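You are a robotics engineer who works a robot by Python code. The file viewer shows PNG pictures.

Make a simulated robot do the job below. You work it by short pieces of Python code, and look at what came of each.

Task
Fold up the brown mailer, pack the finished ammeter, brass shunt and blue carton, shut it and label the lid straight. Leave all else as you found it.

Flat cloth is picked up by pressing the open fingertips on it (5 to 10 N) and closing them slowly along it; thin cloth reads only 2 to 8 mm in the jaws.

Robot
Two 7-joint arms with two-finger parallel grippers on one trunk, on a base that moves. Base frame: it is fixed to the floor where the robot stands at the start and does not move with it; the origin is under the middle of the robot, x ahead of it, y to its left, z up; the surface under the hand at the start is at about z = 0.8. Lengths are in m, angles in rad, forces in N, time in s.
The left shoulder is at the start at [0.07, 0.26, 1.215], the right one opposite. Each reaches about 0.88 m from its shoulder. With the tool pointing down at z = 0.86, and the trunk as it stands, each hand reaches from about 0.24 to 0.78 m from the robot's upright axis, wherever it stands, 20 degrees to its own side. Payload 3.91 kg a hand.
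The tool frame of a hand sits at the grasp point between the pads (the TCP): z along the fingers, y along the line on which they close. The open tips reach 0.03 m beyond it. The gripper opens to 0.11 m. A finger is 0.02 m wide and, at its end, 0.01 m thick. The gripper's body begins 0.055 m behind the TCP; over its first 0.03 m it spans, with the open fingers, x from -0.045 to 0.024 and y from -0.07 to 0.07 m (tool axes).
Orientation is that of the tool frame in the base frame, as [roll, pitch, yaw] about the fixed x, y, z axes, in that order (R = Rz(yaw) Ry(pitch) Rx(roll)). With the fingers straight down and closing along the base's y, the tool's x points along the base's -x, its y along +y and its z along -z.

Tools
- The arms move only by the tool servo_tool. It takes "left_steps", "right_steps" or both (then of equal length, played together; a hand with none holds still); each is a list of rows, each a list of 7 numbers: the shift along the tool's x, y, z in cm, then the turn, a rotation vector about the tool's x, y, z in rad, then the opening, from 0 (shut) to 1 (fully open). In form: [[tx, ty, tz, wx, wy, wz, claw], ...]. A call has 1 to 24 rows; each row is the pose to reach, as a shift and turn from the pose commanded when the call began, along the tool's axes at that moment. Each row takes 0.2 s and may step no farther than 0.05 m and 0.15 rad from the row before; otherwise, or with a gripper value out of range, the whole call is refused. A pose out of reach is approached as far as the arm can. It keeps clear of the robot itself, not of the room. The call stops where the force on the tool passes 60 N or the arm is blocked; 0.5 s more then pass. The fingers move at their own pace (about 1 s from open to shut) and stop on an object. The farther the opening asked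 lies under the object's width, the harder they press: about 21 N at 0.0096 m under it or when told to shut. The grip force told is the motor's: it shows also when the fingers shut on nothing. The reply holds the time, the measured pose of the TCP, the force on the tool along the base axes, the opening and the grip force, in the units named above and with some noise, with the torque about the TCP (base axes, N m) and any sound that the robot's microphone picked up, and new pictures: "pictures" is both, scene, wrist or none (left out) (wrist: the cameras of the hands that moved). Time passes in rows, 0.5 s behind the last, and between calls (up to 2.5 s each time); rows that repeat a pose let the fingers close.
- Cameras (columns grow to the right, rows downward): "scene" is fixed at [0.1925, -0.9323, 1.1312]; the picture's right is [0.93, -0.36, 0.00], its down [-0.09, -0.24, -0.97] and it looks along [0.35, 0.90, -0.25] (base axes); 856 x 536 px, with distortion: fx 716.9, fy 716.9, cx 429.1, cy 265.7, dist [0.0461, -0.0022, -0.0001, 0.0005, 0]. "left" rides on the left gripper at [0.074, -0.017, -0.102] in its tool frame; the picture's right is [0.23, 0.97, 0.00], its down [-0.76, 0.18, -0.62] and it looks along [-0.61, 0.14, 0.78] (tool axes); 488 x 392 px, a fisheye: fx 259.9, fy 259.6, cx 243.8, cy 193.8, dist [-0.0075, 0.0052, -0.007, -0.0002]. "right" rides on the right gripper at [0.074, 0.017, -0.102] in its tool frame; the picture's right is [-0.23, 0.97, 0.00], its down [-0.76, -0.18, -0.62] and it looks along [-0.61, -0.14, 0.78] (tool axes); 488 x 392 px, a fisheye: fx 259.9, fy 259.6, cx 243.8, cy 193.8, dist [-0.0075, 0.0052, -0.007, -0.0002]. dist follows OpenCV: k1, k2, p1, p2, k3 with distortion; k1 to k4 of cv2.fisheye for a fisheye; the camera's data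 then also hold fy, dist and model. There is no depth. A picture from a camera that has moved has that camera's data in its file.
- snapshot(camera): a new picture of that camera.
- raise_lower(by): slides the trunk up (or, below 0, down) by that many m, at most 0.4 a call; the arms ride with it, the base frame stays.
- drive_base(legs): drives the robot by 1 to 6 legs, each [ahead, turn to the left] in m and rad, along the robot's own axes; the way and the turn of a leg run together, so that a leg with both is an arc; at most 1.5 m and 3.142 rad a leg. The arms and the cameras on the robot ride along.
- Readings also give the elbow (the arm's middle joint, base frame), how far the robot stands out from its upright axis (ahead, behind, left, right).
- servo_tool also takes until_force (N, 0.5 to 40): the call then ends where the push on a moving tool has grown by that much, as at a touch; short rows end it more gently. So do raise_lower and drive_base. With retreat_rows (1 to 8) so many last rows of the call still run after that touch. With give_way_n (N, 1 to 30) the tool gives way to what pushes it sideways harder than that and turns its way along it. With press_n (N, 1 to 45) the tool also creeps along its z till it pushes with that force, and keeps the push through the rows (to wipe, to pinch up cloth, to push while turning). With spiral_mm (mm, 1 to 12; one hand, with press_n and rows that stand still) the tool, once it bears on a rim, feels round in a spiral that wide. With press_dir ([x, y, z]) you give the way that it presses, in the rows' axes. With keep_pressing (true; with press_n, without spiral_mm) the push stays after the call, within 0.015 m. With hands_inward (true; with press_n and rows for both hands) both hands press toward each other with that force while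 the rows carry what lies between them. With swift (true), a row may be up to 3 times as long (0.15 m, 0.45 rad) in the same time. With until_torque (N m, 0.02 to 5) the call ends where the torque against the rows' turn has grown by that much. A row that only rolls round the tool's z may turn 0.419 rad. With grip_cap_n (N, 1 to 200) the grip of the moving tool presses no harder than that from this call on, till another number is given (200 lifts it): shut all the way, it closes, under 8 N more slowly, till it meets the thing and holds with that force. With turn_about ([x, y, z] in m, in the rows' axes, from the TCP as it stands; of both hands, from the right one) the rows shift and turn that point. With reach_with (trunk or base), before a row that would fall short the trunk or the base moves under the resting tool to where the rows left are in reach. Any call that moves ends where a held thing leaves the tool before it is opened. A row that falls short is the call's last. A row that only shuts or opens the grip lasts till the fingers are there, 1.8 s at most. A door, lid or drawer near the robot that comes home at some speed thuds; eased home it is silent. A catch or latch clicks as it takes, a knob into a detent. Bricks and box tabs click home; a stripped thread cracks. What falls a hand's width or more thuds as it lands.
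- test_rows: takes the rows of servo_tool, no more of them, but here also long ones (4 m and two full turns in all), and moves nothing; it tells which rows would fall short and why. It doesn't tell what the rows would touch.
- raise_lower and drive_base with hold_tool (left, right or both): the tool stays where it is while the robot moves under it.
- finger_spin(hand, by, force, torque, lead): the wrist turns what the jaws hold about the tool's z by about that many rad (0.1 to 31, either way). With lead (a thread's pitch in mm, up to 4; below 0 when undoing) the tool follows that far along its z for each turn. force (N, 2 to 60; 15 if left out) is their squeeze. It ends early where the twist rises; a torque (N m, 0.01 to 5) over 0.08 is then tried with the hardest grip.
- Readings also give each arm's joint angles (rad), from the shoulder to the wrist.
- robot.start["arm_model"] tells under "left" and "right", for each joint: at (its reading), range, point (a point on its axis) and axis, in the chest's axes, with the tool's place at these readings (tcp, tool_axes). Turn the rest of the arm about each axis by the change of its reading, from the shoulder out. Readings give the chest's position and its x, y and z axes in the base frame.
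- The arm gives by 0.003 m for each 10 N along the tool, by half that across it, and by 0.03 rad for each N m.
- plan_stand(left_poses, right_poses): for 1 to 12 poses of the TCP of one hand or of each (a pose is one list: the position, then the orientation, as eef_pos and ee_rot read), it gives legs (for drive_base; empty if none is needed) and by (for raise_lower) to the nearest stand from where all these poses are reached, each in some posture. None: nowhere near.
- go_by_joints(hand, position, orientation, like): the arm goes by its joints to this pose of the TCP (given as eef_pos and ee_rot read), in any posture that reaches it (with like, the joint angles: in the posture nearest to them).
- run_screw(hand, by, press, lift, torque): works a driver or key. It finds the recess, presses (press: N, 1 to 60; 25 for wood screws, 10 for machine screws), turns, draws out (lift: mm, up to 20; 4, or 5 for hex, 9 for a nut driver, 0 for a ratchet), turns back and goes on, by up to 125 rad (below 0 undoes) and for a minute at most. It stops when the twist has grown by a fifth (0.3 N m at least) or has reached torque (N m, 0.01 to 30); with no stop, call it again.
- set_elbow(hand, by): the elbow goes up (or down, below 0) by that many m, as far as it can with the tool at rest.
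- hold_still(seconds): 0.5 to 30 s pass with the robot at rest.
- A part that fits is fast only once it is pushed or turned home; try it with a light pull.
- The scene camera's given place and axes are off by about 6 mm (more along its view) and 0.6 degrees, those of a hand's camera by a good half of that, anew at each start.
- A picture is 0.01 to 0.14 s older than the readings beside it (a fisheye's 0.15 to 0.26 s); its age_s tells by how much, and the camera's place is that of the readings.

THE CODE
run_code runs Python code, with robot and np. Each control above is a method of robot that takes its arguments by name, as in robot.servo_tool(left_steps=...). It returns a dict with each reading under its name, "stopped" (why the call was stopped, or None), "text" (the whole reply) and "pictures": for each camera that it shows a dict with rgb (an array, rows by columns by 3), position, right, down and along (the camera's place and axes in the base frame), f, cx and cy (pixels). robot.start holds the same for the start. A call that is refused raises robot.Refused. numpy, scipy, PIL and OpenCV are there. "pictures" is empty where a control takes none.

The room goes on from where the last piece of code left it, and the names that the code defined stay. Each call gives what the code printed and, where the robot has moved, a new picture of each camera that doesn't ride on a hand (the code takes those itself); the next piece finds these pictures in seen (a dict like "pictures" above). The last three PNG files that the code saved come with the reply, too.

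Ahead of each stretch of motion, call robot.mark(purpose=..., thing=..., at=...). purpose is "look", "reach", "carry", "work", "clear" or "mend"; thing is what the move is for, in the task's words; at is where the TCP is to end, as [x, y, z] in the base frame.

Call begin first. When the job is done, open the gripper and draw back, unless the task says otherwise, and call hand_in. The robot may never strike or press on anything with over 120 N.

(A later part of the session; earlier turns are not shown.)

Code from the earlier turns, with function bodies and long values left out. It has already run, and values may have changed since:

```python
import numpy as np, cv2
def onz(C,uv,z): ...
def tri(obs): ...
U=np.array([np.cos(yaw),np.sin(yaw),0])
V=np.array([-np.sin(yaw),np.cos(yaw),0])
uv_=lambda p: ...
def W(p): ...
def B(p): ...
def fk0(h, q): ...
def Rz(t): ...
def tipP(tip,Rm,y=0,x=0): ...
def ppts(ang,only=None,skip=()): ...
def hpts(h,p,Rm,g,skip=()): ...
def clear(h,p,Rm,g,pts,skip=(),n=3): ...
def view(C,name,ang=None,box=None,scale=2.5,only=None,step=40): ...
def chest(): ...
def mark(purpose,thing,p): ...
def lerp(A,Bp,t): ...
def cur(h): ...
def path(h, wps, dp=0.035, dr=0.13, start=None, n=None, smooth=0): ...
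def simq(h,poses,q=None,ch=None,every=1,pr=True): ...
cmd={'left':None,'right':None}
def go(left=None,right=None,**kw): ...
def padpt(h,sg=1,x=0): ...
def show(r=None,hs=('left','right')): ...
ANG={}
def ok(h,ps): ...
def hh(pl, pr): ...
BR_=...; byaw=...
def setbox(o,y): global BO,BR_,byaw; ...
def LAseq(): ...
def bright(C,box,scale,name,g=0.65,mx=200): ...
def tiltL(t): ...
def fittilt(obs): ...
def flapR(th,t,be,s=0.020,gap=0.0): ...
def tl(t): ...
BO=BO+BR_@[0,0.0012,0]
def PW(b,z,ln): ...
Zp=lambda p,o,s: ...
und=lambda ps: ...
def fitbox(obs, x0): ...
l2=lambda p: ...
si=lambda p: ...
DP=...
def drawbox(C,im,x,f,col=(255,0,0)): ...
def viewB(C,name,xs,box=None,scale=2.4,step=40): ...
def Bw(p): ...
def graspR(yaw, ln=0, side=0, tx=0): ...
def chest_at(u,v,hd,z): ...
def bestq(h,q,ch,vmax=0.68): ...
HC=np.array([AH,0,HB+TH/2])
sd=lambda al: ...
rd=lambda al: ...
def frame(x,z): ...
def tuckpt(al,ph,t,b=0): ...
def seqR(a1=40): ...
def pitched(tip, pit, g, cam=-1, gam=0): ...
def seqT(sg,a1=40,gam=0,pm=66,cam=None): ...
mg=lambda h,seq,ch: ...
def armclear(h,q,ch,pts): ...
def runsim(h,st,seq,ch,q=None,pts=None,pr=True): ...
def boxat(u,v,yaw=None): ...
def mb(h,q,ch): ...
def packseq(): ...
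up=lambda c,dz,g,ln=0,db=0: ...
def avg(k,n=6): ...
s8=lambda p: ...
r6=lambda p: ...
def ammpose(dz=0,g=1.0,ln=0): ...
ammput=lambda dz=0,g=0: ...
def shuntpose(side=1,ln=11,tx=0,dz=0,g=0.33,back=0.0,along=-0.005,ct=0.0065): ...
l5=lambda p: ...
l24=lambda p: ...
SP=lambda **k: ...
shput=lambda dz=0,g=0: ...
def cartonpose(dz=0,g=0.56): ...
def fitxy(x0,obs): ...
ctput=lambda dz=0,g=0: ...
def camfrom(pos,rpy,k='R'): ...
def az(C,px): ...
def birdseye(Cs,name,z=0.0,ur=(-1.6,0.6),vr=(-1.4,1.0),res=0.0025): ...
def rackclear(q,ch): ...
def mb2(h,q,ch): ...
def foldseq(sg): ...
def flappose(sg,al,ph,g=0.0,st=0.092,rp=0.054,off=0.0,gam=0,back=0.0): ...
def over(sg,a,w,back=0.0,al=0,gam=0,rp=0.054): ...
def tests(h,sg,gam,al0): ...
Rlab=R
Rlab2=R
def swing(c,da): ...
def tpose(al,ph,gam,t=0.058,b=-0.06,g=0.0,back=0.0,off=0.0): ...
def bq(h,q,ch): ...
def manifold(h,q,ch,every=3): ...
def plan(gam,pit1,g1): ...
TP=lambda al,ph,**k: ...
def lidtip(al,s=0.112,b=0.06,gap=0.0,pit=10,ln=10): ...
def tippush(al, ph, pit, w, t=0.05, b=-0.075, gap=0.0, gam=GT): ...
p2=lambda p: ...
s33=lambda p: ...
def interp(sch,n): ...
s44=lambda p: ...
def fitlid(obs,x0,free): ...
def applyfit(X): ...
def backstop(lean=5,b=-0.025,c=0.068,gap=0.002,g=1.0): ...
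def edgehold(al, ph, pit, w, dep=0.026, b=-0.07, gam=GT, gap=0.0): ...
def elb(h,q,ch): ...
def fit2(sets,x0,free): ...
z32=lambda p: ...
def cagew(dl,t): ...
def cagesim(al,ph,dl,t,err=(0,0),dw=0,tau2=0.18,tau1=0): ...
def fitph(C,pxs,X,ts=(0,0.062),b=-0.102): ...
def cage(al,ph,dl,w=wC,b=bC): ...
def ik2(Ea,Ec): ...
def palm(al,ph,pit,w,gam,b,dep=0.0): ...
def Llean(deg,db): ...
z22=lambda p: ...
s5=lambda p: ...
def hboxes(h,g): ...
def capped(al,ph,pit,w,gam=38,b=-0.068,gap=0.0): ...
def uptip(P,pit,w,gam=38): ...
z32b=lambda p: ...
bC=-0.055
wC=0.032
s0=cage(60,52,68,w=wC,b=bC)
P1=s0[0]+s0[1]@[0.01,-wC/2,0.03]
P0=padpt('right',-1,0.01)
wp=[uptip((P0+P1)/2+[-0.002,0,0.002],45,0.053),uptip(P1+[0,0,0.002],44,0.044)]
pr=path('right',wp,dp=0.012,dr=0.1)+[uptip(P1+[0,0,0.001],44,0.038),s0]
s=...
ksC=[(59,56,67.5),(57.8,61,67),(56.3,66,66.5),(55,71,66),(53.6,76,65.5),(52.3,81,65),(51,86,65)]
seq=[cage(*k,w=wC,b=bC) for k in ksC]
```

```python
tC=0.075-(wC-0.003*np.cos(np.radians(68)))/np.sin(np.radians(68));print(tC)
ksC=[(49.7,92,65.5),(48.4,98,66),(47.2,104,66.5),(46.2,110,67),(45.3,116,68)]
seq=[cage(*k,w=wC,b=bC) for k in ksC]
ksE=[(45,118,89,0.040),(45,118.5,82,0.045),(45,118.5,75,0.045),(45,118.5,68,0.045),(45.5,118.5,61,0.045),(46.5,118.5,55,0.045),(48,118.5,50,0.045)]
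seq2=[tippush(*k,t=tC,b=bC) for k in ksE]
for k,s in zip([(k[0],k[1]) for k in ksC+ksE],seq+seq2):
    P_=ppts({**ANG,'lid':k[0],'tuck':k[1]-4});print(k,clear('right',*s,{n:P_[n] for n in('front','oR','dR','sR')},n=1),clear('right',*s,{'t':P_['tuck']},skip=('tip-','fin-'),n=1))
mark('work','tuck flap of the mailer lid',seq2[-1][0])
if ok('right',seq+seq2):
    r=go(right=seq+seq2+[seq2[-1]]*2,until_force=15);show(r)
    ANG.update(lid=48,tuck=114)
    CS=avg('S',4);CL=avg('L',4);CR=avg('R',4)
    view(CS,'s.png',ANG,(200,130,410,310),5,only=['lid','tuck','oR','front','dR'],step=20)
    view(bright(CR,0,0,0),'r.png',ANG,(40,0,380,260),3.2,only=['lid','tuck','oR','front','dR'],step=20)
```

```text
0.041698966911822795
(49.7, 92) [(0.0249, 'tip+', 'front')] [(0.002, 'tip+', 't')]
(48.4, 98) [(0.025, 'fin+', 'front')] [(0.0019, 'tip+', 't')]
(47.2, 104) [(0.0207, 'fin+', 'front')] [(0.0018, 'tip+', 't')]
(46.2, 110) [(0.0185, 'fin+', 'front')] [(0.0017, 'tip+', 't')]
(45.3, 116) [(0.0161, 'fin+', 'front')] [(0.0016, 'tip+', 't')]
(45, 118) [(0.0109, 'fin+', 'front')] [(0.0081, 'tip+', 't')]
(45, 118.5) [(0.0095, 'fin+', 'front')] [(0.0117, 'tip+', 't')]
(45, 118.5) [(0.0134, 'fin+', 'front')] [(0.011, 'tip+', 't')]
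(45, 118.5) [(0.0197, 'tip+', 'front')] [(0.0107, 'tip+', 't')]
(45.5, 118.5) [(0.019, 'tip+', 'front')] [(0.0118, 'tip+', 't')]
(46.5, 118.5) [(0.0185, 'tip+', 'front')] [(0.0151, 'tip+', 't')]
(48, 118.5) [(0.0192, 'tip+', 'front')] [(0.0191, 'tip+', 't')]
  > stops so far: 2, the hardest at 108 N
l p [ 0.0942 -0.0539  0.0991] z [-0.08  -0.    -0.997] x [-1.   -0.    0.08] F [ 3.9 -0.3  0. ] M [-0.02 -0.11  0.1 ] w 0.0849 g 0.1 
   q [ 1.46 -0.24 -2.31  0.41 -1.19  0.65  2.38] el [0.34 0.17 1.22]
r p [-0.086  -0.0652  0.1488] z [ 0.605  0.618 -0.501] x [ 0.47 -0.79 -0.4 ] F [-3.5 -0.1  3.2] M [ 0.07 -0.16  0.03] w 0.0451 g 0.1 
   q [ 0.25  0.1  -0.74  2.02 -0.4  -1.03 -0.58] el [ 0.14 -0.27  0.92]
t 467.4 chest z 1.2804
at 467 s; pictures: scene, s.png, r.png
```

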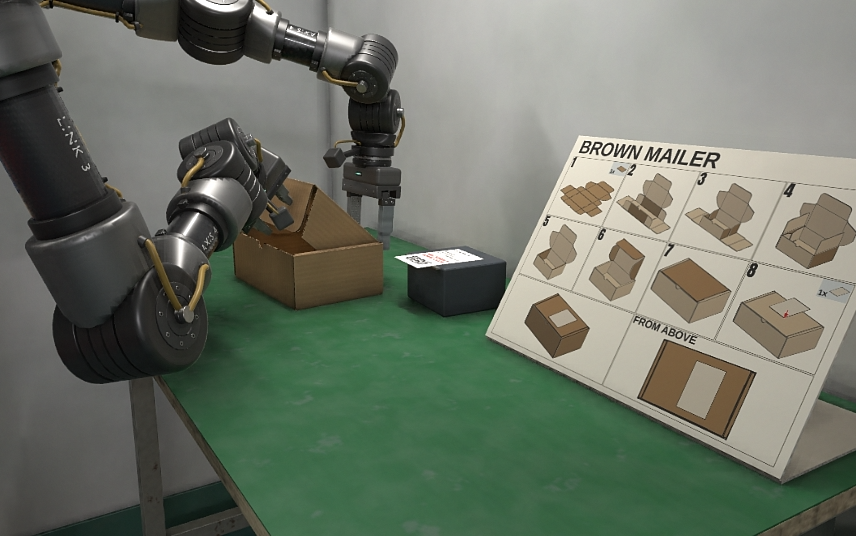

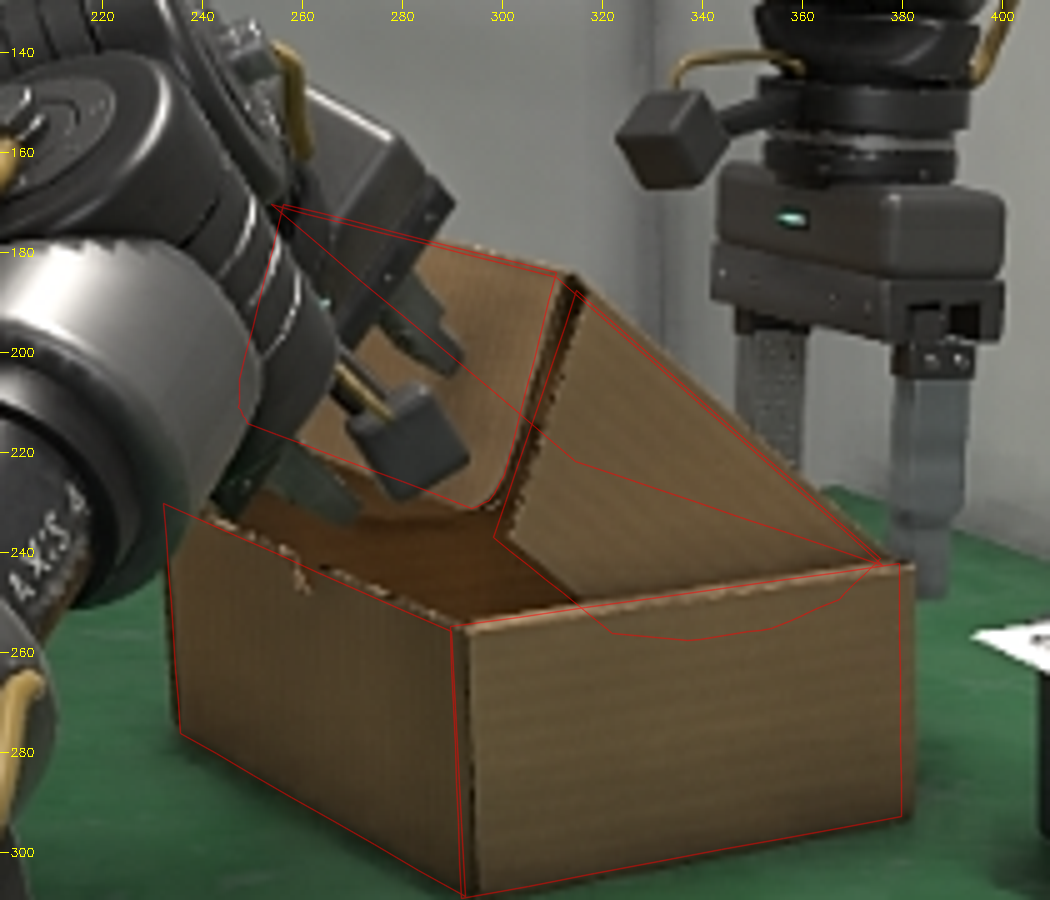

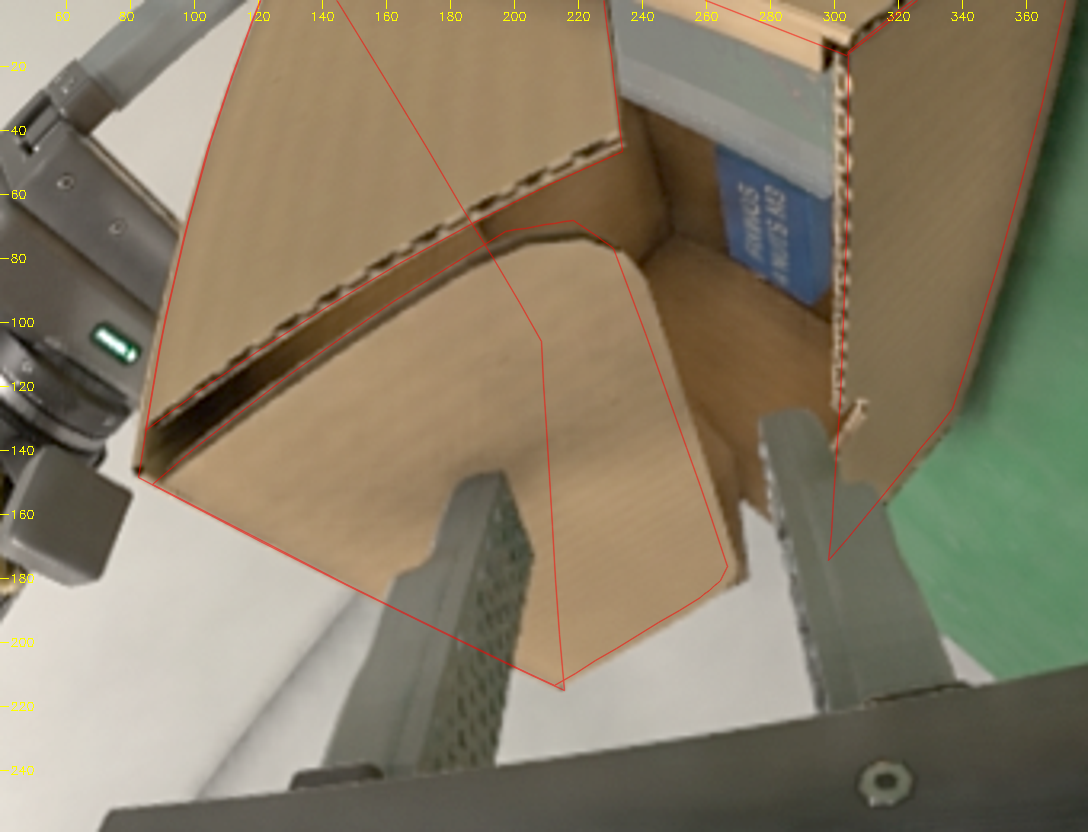

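```python
ksD=[(50,118.7,49.5,0.045),(52,119,49,0.045),(54,119.2,48.5,0.045),(56,119.4,48,0.045),(58,119.5,48,0.045)]
seq=[tippush(*k,t=tC,b=bC) for k in ksD]
mark('work','tuck flap of the mailer lid',seq[-1][0])
if ok('right',seq):
    r=go(right=seq+[seq[-1]]*2,until_force=12);show(r)
    ANG.update(lid=58,tuck=113)
    CS=avg('S',4);CL=avg('L',4);CR=avg('R',4)
    view(CS,'s.png',ANG,(200,130,410,310),5,only=['lid','tuck','oR','front','dR'],step=20)
    view(bright(CR,0,0,0),'r.png',ANG,(40,0,380,260),3.2,only=['lid','tuck','oR','front','dR'],step=20)
```

```text
> stops so far: 2, the hardest at 108 N
l p [ 0.0941 -0.0538  0.0992] z [-0.079  0.002 -0.997] x [-1.   -0.    0.08] F [ 3.9  0.4 -1.4] M [ 0.01 -0.13  0.07] w 0.0849 g 0.1 
   q [ 1.46 -0.24 -2.31  0.41 -1.19  0.65  2.38] el [0.34 0.17 1.22]
r p [-0.0956 -0.0652  0.1279] z [ 0.59   0.615 -0.523] x [ 0.46 -0.79 -0.41] F [-5.5 -0.6  3.4] M [ 0.05 -0.17 -0.02] w 0.0449 g 0.1 
   q [ 0.22  0.11 -0.76  2.   -0.36 -1.01 -0.61] el [ 0.12 -0.28  0.91]
t 469.1 chest z 1.2804
at 469 s; pictures: scene, s.png, r.png
```

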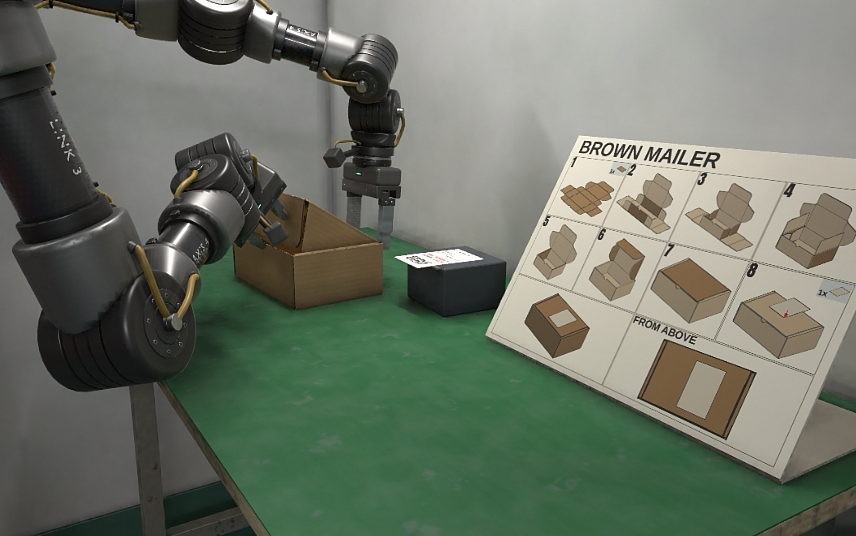

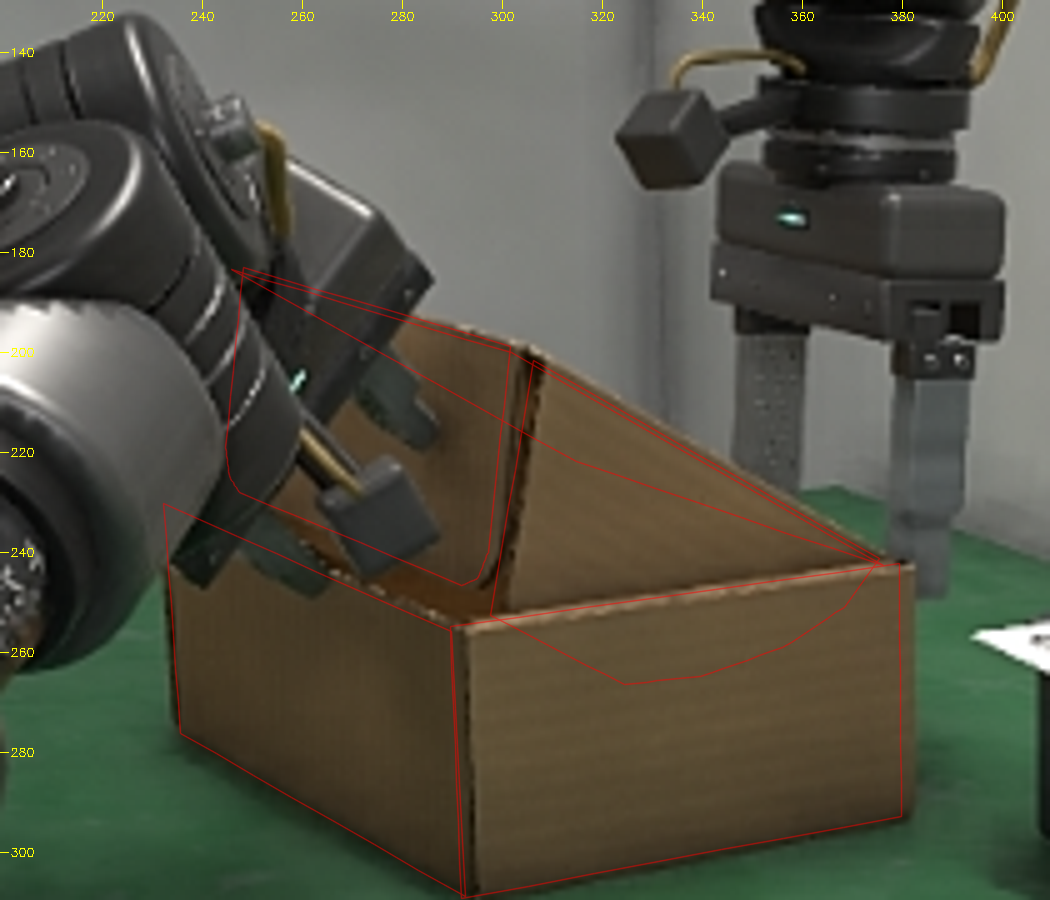

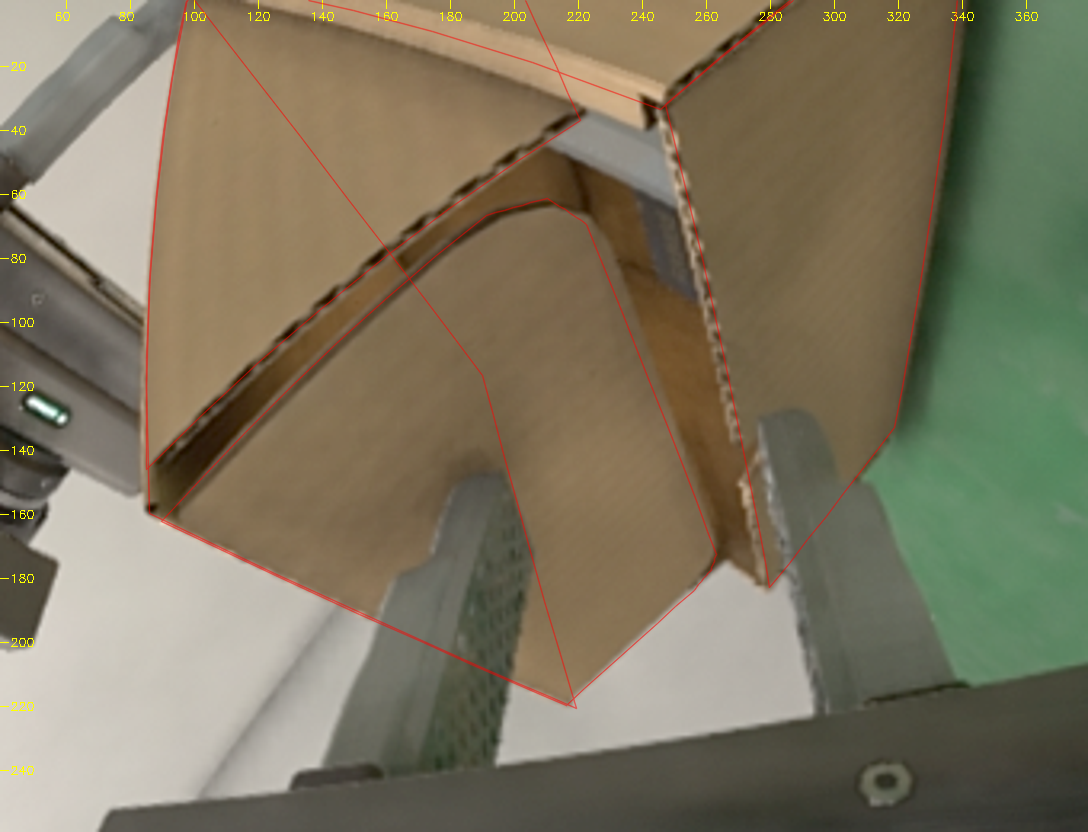

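```python
ksD=[(60.5,119.5,48,0.045),(63,119,48,0.045),(65.5,117.5,48,0.045),(68,115.5,48,0.045),(70,113.5,48,0.045)]
seq=[tippush(*k,t=tC,b=bC) for k in ksD]
e=seq[-1];seq+=[(e[0]+[-0.006,0,0.0005],e[1],e[2]),(e[0]+[-0.014,0,0.003],e[1],e[2]),(e[0]+[-0.024,-0.003,0.008],e[1],e[2])]
print([clear('right',*s,ppts(ANG,only=['front','oR','sR']),n=1) for s in seq],round(hpts('right',*e)[:,2].min(),3))
mark('work','tuck flap of the mailer lid',e[0])
if ok('right',seq):
    r=go(right=seq+[seq[-1]]*2,until_force=10);show(r)
    ANG.update(lid=70,tuck=102)
    CS=avg('S',4);CL=avg('L',4);CR=avg('R',4)
    view(CS,'s.png',ANG,(200,130,410,310),5,only=['lid','tuck','oR','front','dR'],step=20)
    view(bright(CR,0,0,0),'r.png',ANG,(40,0,380,260),3.2,only=['lid','tuck','oR','front','dR'],step=20)
    view(CL,'l.png',ANG,None,2.2,only=['lid','back'])
```

```text
[[(0.0106, 'tip+', 'front')], [(0.0124, 'tip+', 'front')], [(0.0147, 'tip+', 'front')], [(0.017, 'tip+', 'front')], [(0.0129, 'tip-', 'front')], [(0.0103, 'tip-', 'front')], [(0.0127, 'tip-', 'front')], [(0.0217, 'tip-', 'front')]] 0.053
  > stops so far: 2, the hardest at 108 N
l p [ 0.0933 -0.054   0.0989] z [-0.083  0.001 -0.997] x [-1.    0.    0.08] F [ 0.4 -0.   0.2] M [-0.01 -0.02  0.  ] w 0.0848 g 0.0 
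   q [ 1.46 -0.24 -2.31  0.42 -1.19  0.65  2.38] el [0.34 0.17 1.22]
r p [-0.13   -0.0687  0.1047] z [ 0.585  0.614 -0.53 ] x [ 0.45 -0.79 -0.42] F [-0.8 -0.2  0.3] M [0.01 0.01 0.  ] w 0.0451 g 0.0 
   q [ 0.12  0.14 -0.83  2.03 -0.17 -0.98 -0.75] el [ 0.08 -0.29  0.91]
t 471.9 chest z 1.2804
at 472 s; pictures: scene, s.png, r.png, l.png
```

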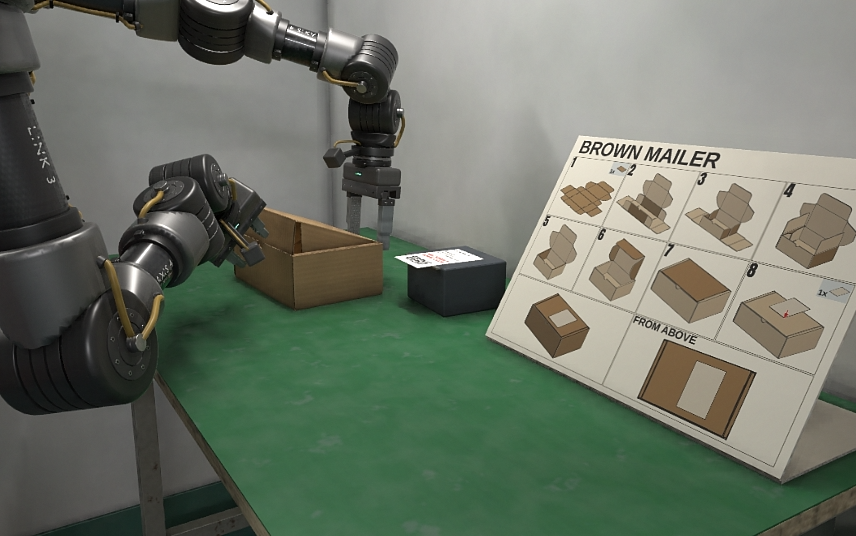

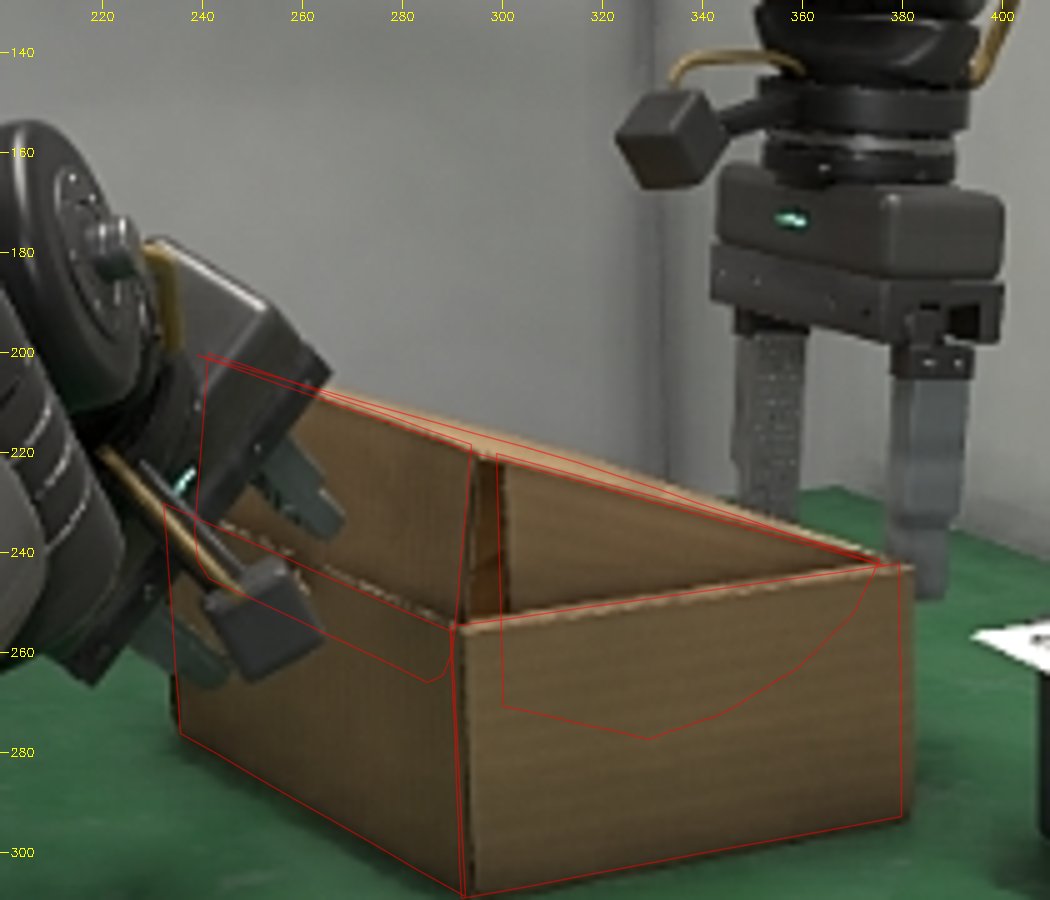

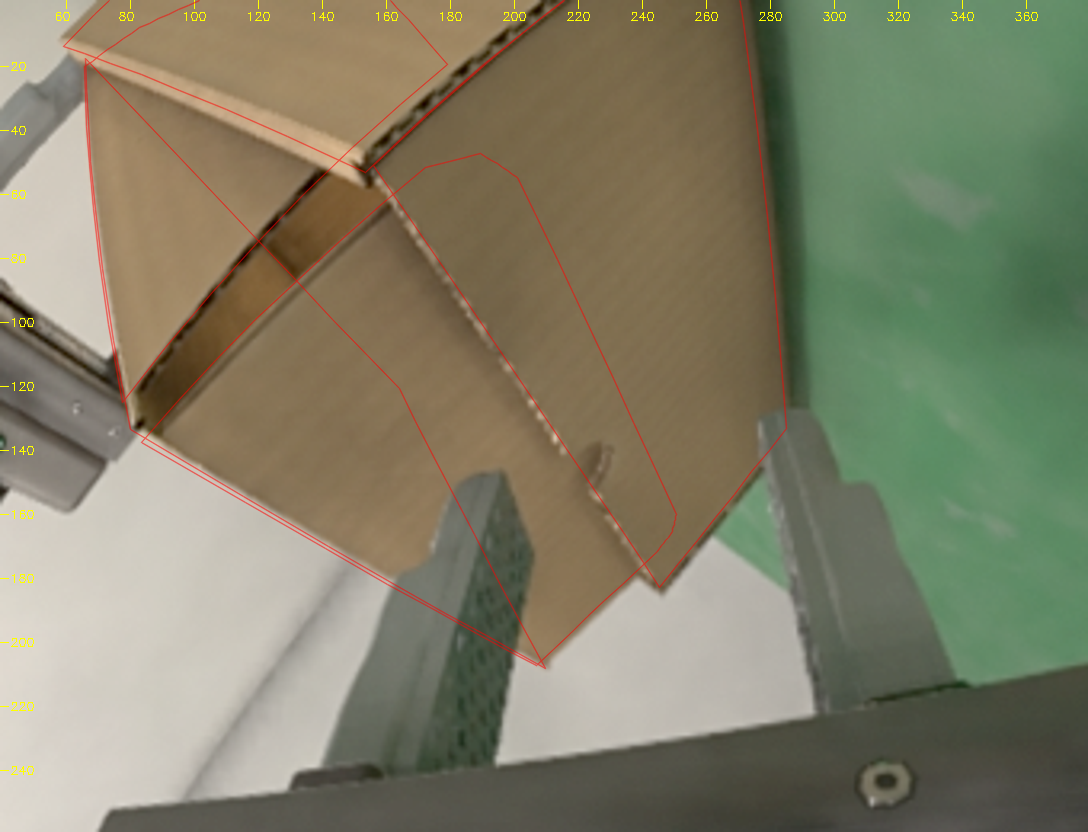

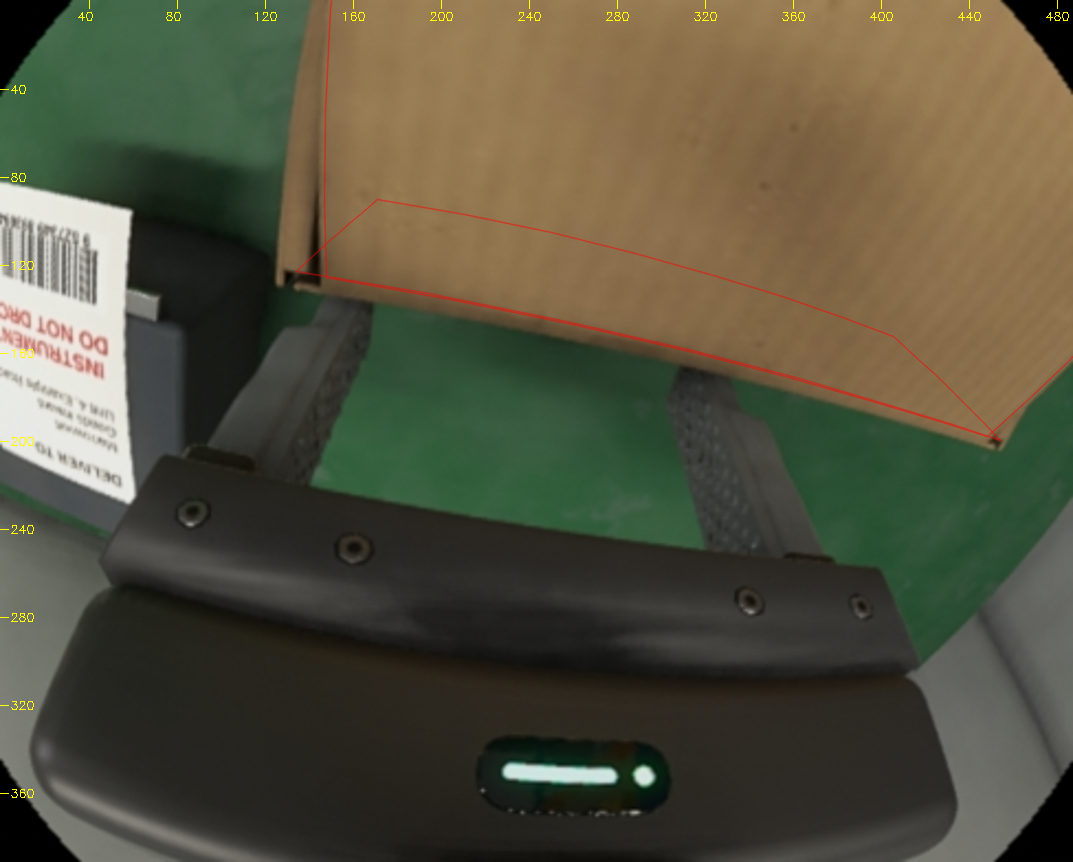

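```python
CS=avg('S',8)
view(CS,'s.png',None,(610,250,850,450),4.4,step=20)
view(CS,'s2.png',None,(380,230,520,325),7.5,step=10)
view(CL,'l.png',None,(0,60,160,260),5,step=20)
print(DP,[uv_(np.array([*p,0.8715])).round(4) for p in[(0.544,0.100),(0.553,0.0235),(0.669,0.044),(0.659,0.119)]],uv_(BO),np.degrees(byaw))
```

```text
[0.63278219 0.067018   0.1347016  0.10809764 0.11589781 0.07149354] [array([0.5531, 0.0072, 0.8715]), array([ 0.5491, -0.0697,  0.8715]), array([ 0.6669, -0.069 ,  0.8715]), array([0.6696, 0.0066, 0.8715])] [0.4646 0.1633 0.8   ] 14.625497168643498
at 472 s; pictures: s.png, s2.png, l.png
```

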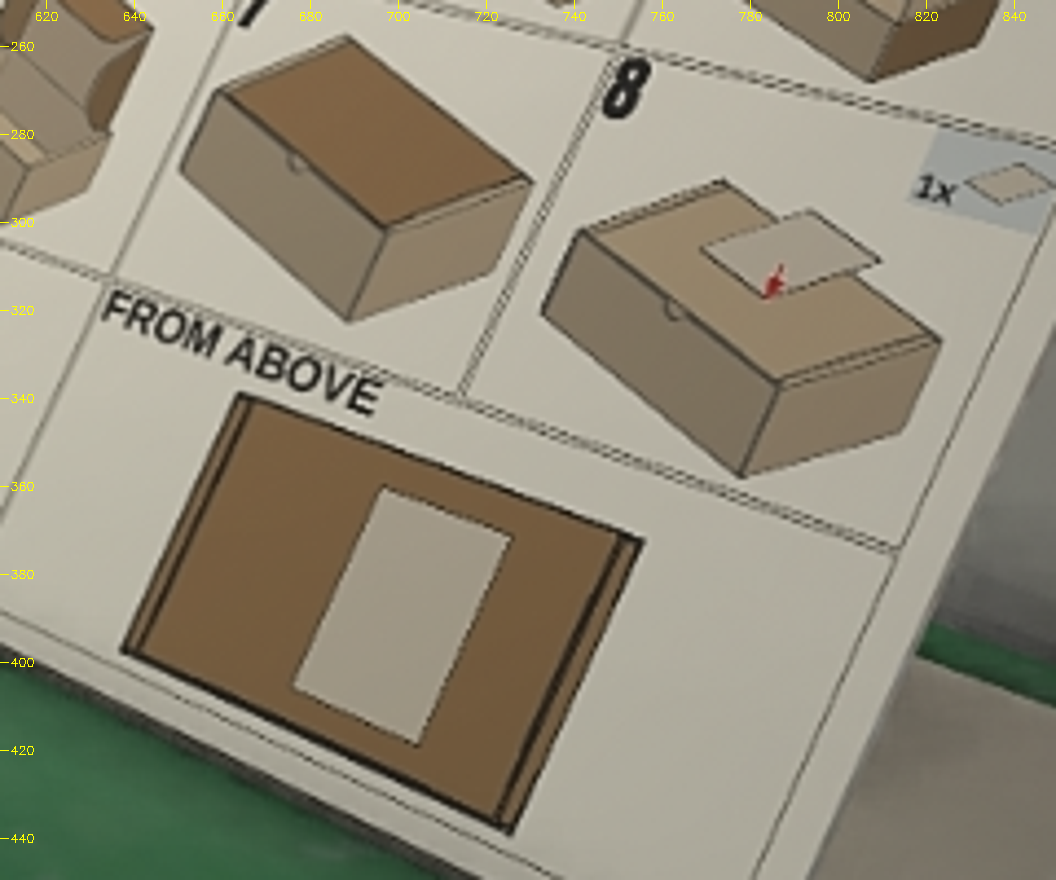

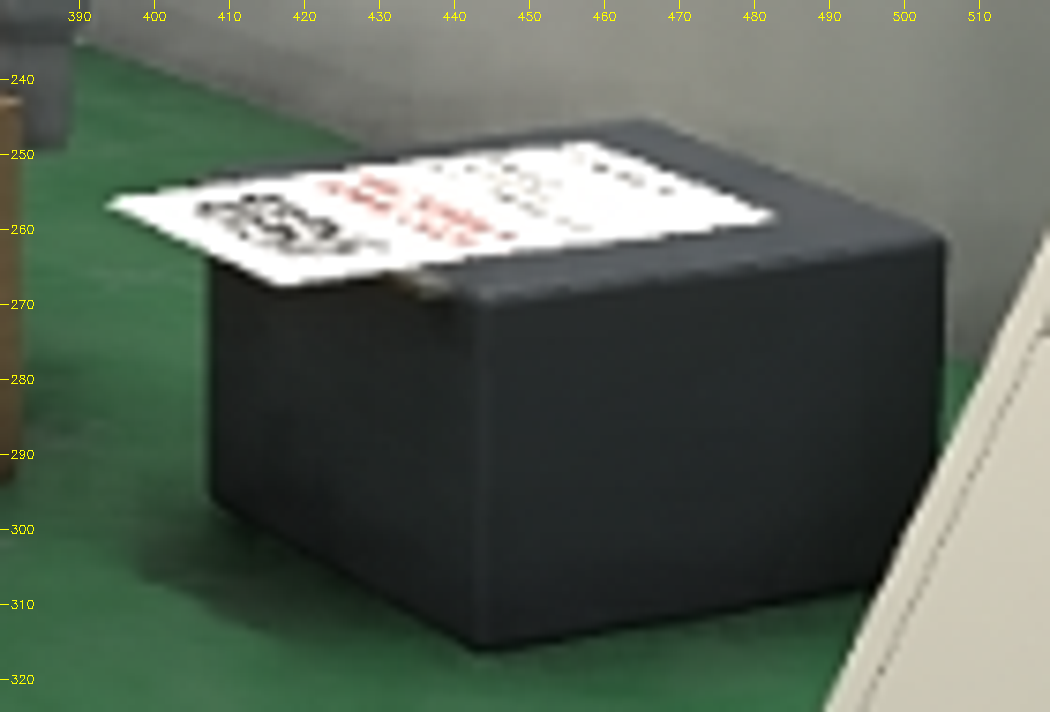

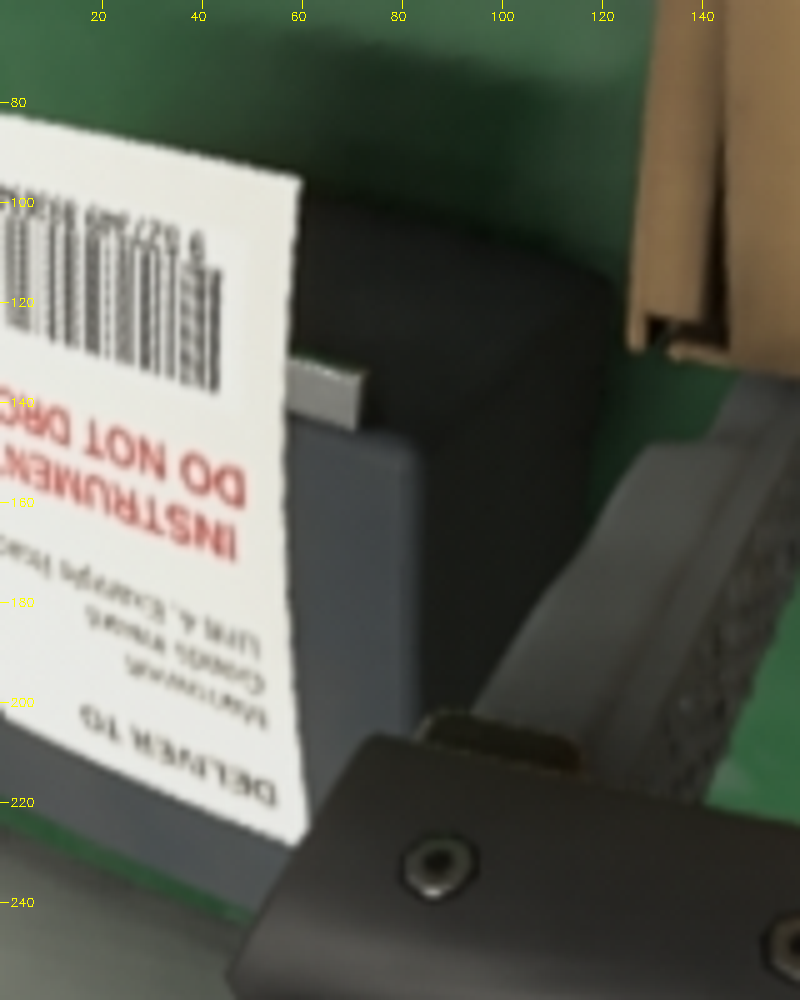

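```python
src=np.float32([(238,394),(645,540),(511,834),(121,650)]);dst=np.float32([(0.0785,0.1205),(0.0785,-0.1205),(-0.0785,-0.1205),(-0.0785,0.1205)])
Hm=cv2.getPerspectiveTransform(src,dst);lb=cv2.perspectiveTransform(np.float32([[(385,486),(513,537),(419,746),(292,686)]]),Hm)[0];print(lb.round(4),lb.mean(0))
sL=lambda p:Zp(p,(380,230),7.5);lL=lambda p:Zp(p,(0,60),5)
for nm,ob in(('FL',[(CS,sL((102,204))),(CL,lL((303,178)))]),('BL',[(CS,sL((598,141))),(CL,lL((312,852)))])):
    p,e=tri([(C,np.array(q)) for C,q in ob]);print(nm,uv_(p).round(4),e)
for z in(0.8715,0.874):
    print(z,'L',[uv_(onz(CL,lL(q),z)).round(4)[:2] for q in[(303,178),(2,114),(286,480),(308,830),(290,845),(2,712),(368,372),(360,428),(422,442)]])
    print('   S',[uv_(onz(CS,sL(q),z)).round(4)[:2] for q in[(102,204),(280,287),(778,215),(598,141)]])
view(Rlab,'r.png',None,None,2.2);view(Rlab2,'r2.png',None,None,2.2)
```

```text
[[ 0.059   0.0163]
 [ 0.0574 -0.0592]
 [-0.0582 -0.0598]
 [-0.0572  0.0171]] [ 0.00022809 -0.02138131]
FL [ 5.475e-01 -4.000e-04  8.736e-01] [array([ 0.1, -0.1]), array([ 0.2, -0.3])]
BL [ 0.6631 -0.0071  0.8745] [array([-0.3,  0.4]), array([-0.3,  0.8])]
0.8715 L [array([ 0.5485, -0.002 ]), array([ 0.5459, -0.0637]), array([ 0.5921, -0.0049]), array([ 0.6604, -0.0088]), array([ 0.6659, -0.0137]), array([ 0.661, -0.087]), array([0.5727, 0.0097]), array([0.581 , 0.0085]), array([0.5807, 0.0186])]
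   S [array([0.5511, 0.0069]), array([ 0.5489, -0.0705]), array([ 0.6672, -0.069 ]), array([0.6722, 0.006 ])]
0.874 L [array([ 5.475e-01, -2.000e-04]), array([ 0.545 , -0.0608]), array([ 0.5904, -0.003 ]), array([ 0.6574, -0.0069]), array([ 0.6628, -0.0117]), array([ 0.658 , -0.0837]), array([0.5713, 0.0113]), array([0.5795, 0.0101]), array([0.5792, 0.02  ])]
   S [array([ 0.5463, -0.0023]), array([ 0.5441, -0.079 ]), array([ 0.6612, -0.0775]), array([ 0.6662, -0.0031])]
at 472 s; pictures: r.png, r2.png
```

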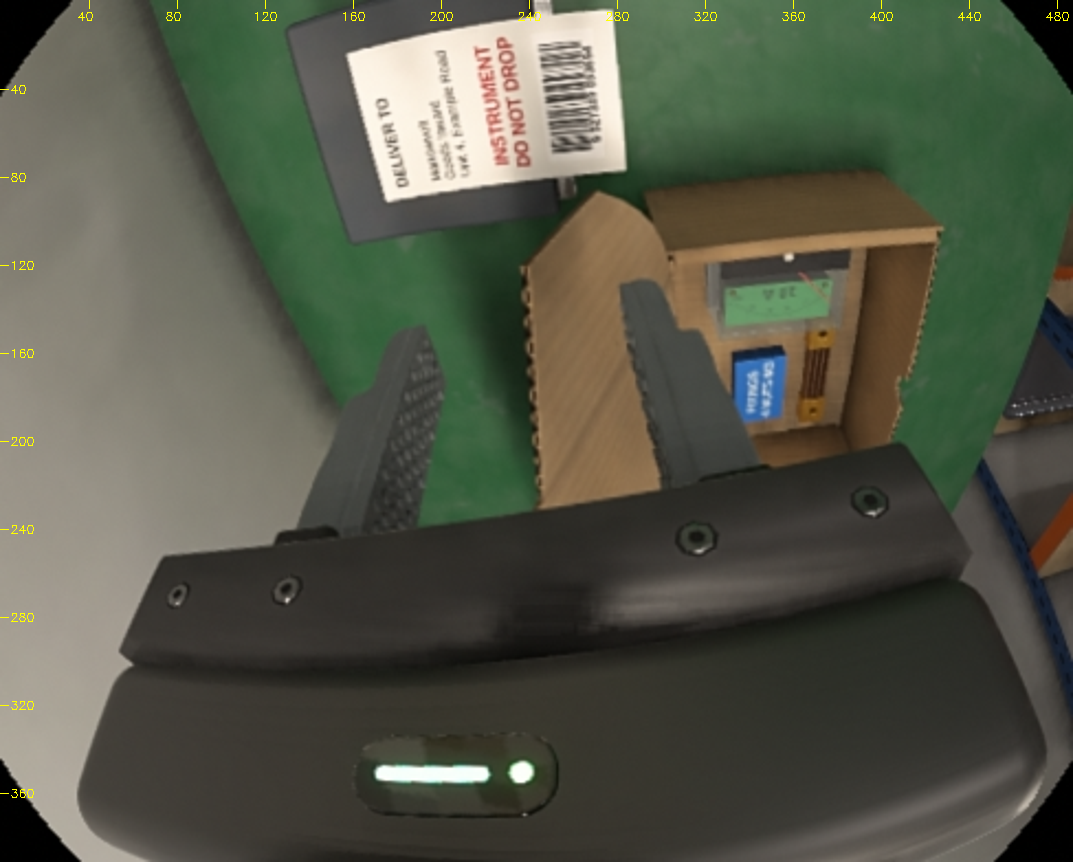

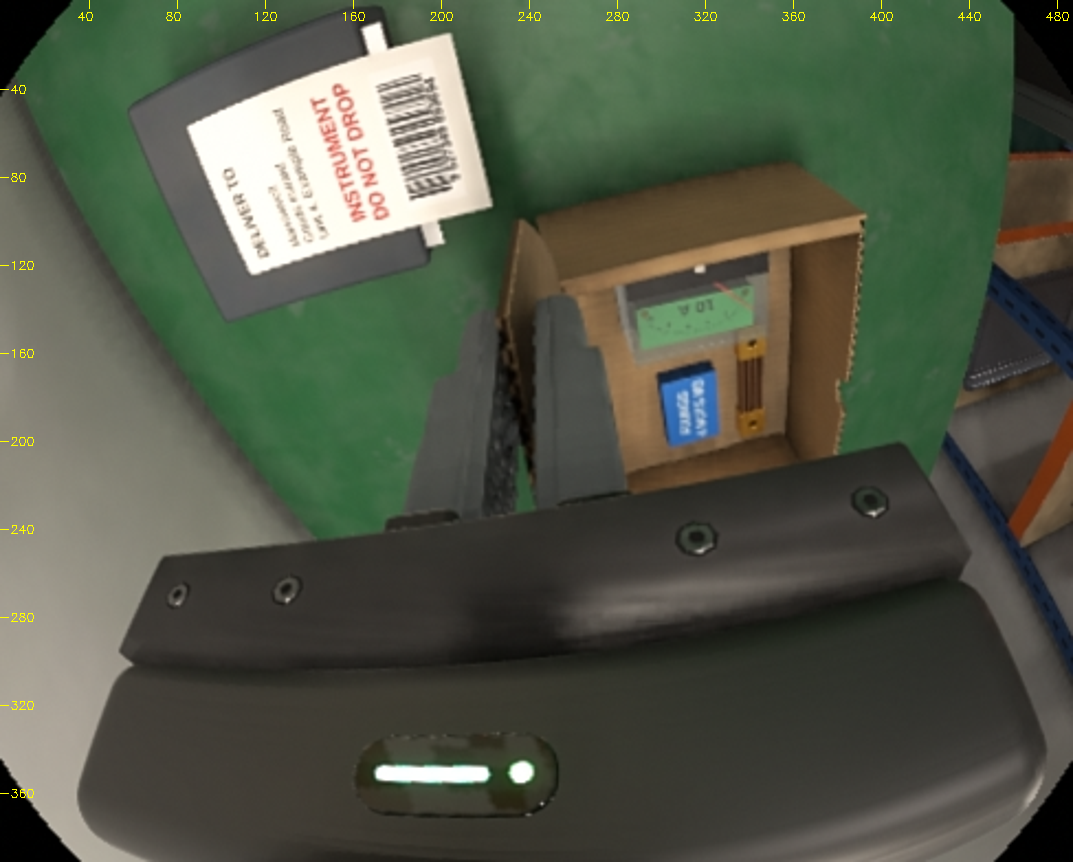

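```python
U3,V3=np.array(U),np.array(V);TW=lambda u,v,z:u*U3+v*V3+[0,0,z]
print('board',[uv_(onz(CS,px,0.8)).round(3) for px in[(486,337),(560,385),(780,482)]])
yT=np.arctan2(U[1],U[0])
LAB=dict(p=TW(0.5463,-0.039,0.874),yaw=yT+np.radians(-2.2))   # middle of the label's front edge
GL=28
def labgrasp(pit=88,g=0.0,back=0.0,dep=0.0135,up=0.0):
    Rl=BR_.T@Rz(LAB['yaw']);Rm=Rl@pitched(np.zeros(3),pit,0,-1,GL)[1];tip=B(LAB['p'])+Rl@[dep,0,up]
    return (tipP(tip,Rm)-back*Rm[:,2],Rm,g)
gq=labgrasp(back=0.045,g=0.22,up=0.001);print(gq[0],uv_(W(gq[0])))
c=cur('right')
w1=(np.array([-0.135,-0.13,0.105]),lerp(c,gq,0.35)[1],0.35);w2=(np.array([-0.09,-0.215,0.09]),lerp(c,gq,0.8)[1],0.25)
pr=path('right',[w1,w2,gq],dp=0.028,dr=0.12,smooth=2)
P0=ppts(ANG,only=['front','oR','sR','tuck','lid','dR'])
qs=simq('right',pr,every=3)
ch=chest()
for s,q in zip(pr,qs):
    P_=np.array([ch[0]+ch[1]@p for p in fk0('right',q)[2]]);print(s[0].round(3),clear('right',*s,P0,n=1),round(hpts('right',*s)[:,2].min(),3),(P_[3:7,2]-0.8).round(3),armclear('right',q,ch,P0))
pl_=pitched(np.array([-0.0445,-0.0214,0.106]),79,0,-1,GL)
runsim('right',gq,[labgrasp(),labgrasp(up=0.05,back=0.02),(pl_[0]+[0,0,0.03],pl_[1],0),pl_],ch,q=qs[-1])
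print(ok('right',pr+[labgrasp()]))
```

```text
board [array([ 0.582, -0.2  ,  0.8  ]), array([ 0.564, -0.371,  0.8  ]), array([ 0.592, -0.62 ,  0.8  ])]
[ 0.00721496 -0.23695616  0.07731108] [ 0.4923 -0.0722  0.8773]
   2 e0.000 [-0.06  0.27 -0.84  2.08  0.28 -0.64 -1.27] el [ 0.02 -0.34  0.91]
   5 e0.000 [-0.04  0.34 -0.77  1.92  0.34 -0.29 -1.31] el [ 0.03 -0.37  0.92]
   8 e0.000 [ 0.11  0.29 -0.73  1.65  0.33 -0.09 -1.27] el [ 0.08 -0.35  0.92]
[-0.132 -0.096  0.105] [(0.021, 'tip-', 'tuck')] 0.062 [0.106 0.164 0.194 0.168] (0.127, 'wr2')
[-0.131 -0.124  0.104] [(0.0255, 'tip-', 'oR')] 0.063 [0.107 0.154 0.181 0.158] (0.14, 'wr2')
[-0.123 -0.151  0.101] [(0.0307, 'tip-', 'oR')] 0.062 [0.109 0.142 0.165 0.146] (0.146, 'wr2')
[-0.111 -0.176  0.097] [(0.0382, 'tip+', 'oR')] 0.053 [0.113 0.129 0.148 0.133] (0.149, 'wr2')
[-0.095 -0.198  0.093] [(0.0569, 'tip+', 'oR')] 0.045 [0.115 0.116 0.13  0.12 ] (0.15, 'wr2')
[-0.073 -0.215  0.088] [(0.0745, 'tip+', 'oR')] 0.038 [0.116 0.104 0.115 0.107] (0.146, 'wr2')
[-0.047 -0.225  0.084] [(0.0853, 'tip+', 'oR')] 0.032 [0.116 0.094 0.103 0.098] (0.138, 'wr2')
[-0.02  -0.231  0.081] [(0.0919, 'tip+', 'oR')] 0.027 [0.116 0.086 0.093 0.09 ] (0.13, 'wr2')
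[ 0.007 -0.237  0.077] [(0.0964, 'aux', 'oR')] 0.022 [0.117 0.079 0.083 0.081] (0.125, 'wr2')
   0 e0.000 m0.63 [ 0.21  0.23 -0.73  1.51  0.3  -0.07 -1.25] elv-0.32 None None
   1 e0.000 m0.65 [ 0.17  0.28 -0.72  1.73  0.3  -0.24 -1.27] elv-0.33 None None
   2 e0.000 m0.34 [ 0.07 -0.06 -0.94  1.81  0.47 -0.47 -1.61] elv-0.21 None None
   3 e0.000 m0.35 [ 0.06 -0.04 -0.94  1.72  0.45 -0.38 -1.56] elv-0.22 None None
True
at 472 s; pictures: scene
```

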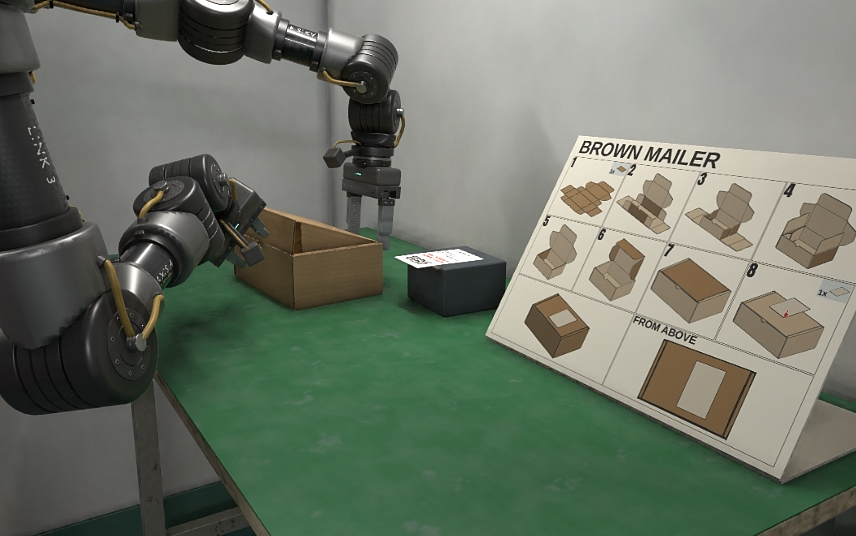

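```python
RL_=frame([-1,0,0],[0,0,-1])
def Lon(al,s=0.138,b=-0.005,gap=0.0,g=0.75):
    e=HC+s*sd(al)-(0.0015+gap)*rd(al)+[0,b,0];return (e-RL_@[0.009,0,0.03],RL_,g)
c=cur('left');gL=c[2]
top=Lon(71,gap=0.010,g=gL)
wl_=[(c[0]+[0.005,0,0.035],c[1],gL),(np.array([0.05,-0.04,0.155]),lerp(c,top,0.6)[1],gL),(top[0]+[0.015,0,0.014],top[1],gL),top]
pl=path('left',wl_,n=9,smooth=1)
gq=labgrasp(pit=87,back=0.045,g=0.22,up=0.001);cR_=cur('right')
w1=(np.array([-0.135,-0.13,0.105]),lerp(cR_,gq,0.35)[1],0.35);w2=(np.array([-0.09,-0.215,0.09]),lerp(cR_,gq,0.8)[1],0.25)
pr=path('right',[w1,w2,gq],n=9,smooth=2)
P0=ppts({**ANG,'lid':71},only=['lid','back','tuck','oL','oR'])
print([clear('left',*s,P0,n=1)[0][0] for s in pl],[hh(a,b)[0] for a,b in zip(pl,pr)])
dn=[Lon(al,g=gL) for al in(72,75,78,81,84,87,89,91,93)]
mark('reach','lid of the mailer',top[0])
if ok('left',pl+dn) and ok('right',pr):
    r=go(left=pl,right=pr);show(r)
    if not r['stopped']:
        mark('work','lid of the mailer (press shut)',Lon(90)[0])
        r=go(left=dn,until_force=12);show(r,hs=('left',))
        ANG.update(lid=90,tuck=90)
        CS=avg('S',4);CL=avg('L',4);CR=avg('R',4)
        view(CS,'s.png',None,(200,130,440,320),4.4,step=20)
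        view(CR,'r.png',None,None,2.2);view(CL,'l.png',ANG,None,2.2,only=['lid','back','front'])
```

```text
[0.0076, 0.0205, 0.0229, 0.0242, 0.0253, 0.026, 0.0267, 0.0239, 0.0094] [0.1434, 0.1522, 0.1483, 0.136, 0.1283, 0.1312, 0.1426, 0.1594, 0.1603]
  > stops so far: 2, the hardest at 108 N
l p [-0.0415 -0.0038  0.1703] z [-0.002 -0.004 -1.   ] x [-1. -0.  0.] F [-1.5  0.2 -0.2] M [-0.    0.03  0.02] w 0.0848 g 0.0 
   q [ 1.64  0.31 -1.84  1.74 -1.31  0.03  3.01] el [0.34 0.37 1.29]
r p [ 0.0074 -0.2356  0.0774] z [ 0.934  0.355 -0.049] x [ 0.35 -0.93 -0.02] F [ 0.1 -0.1  0.7] M [ 0.01 -0.    0.  ] w 0.024 g 0.2 
   q [ 0.11  0.29 -0.72  1.67  0.32 -0.13 -1.27] el [ 0.08 -0.35  0.91]
t 474.7 chest z 1.2781
  > stops so far: 2, the hardest at 108 N
l p [-0.0523 -0.0054  0.1128] z [ 0.     0.001 -1.   ] x [-1. -0. -0.] F [ 0.5 -0.3  6.1] M [ 0.07 -0.07 -0.05] w 0.0848 g 0.1 
   q [ 1.53  0.3  -1.88  1.7  -1.25 -0.08  2.99] el [0.34 0.36 1.25]
t 477.6 chest z 1.278
at 478 s; pictures: scene, s.png, r.png, l.png
```

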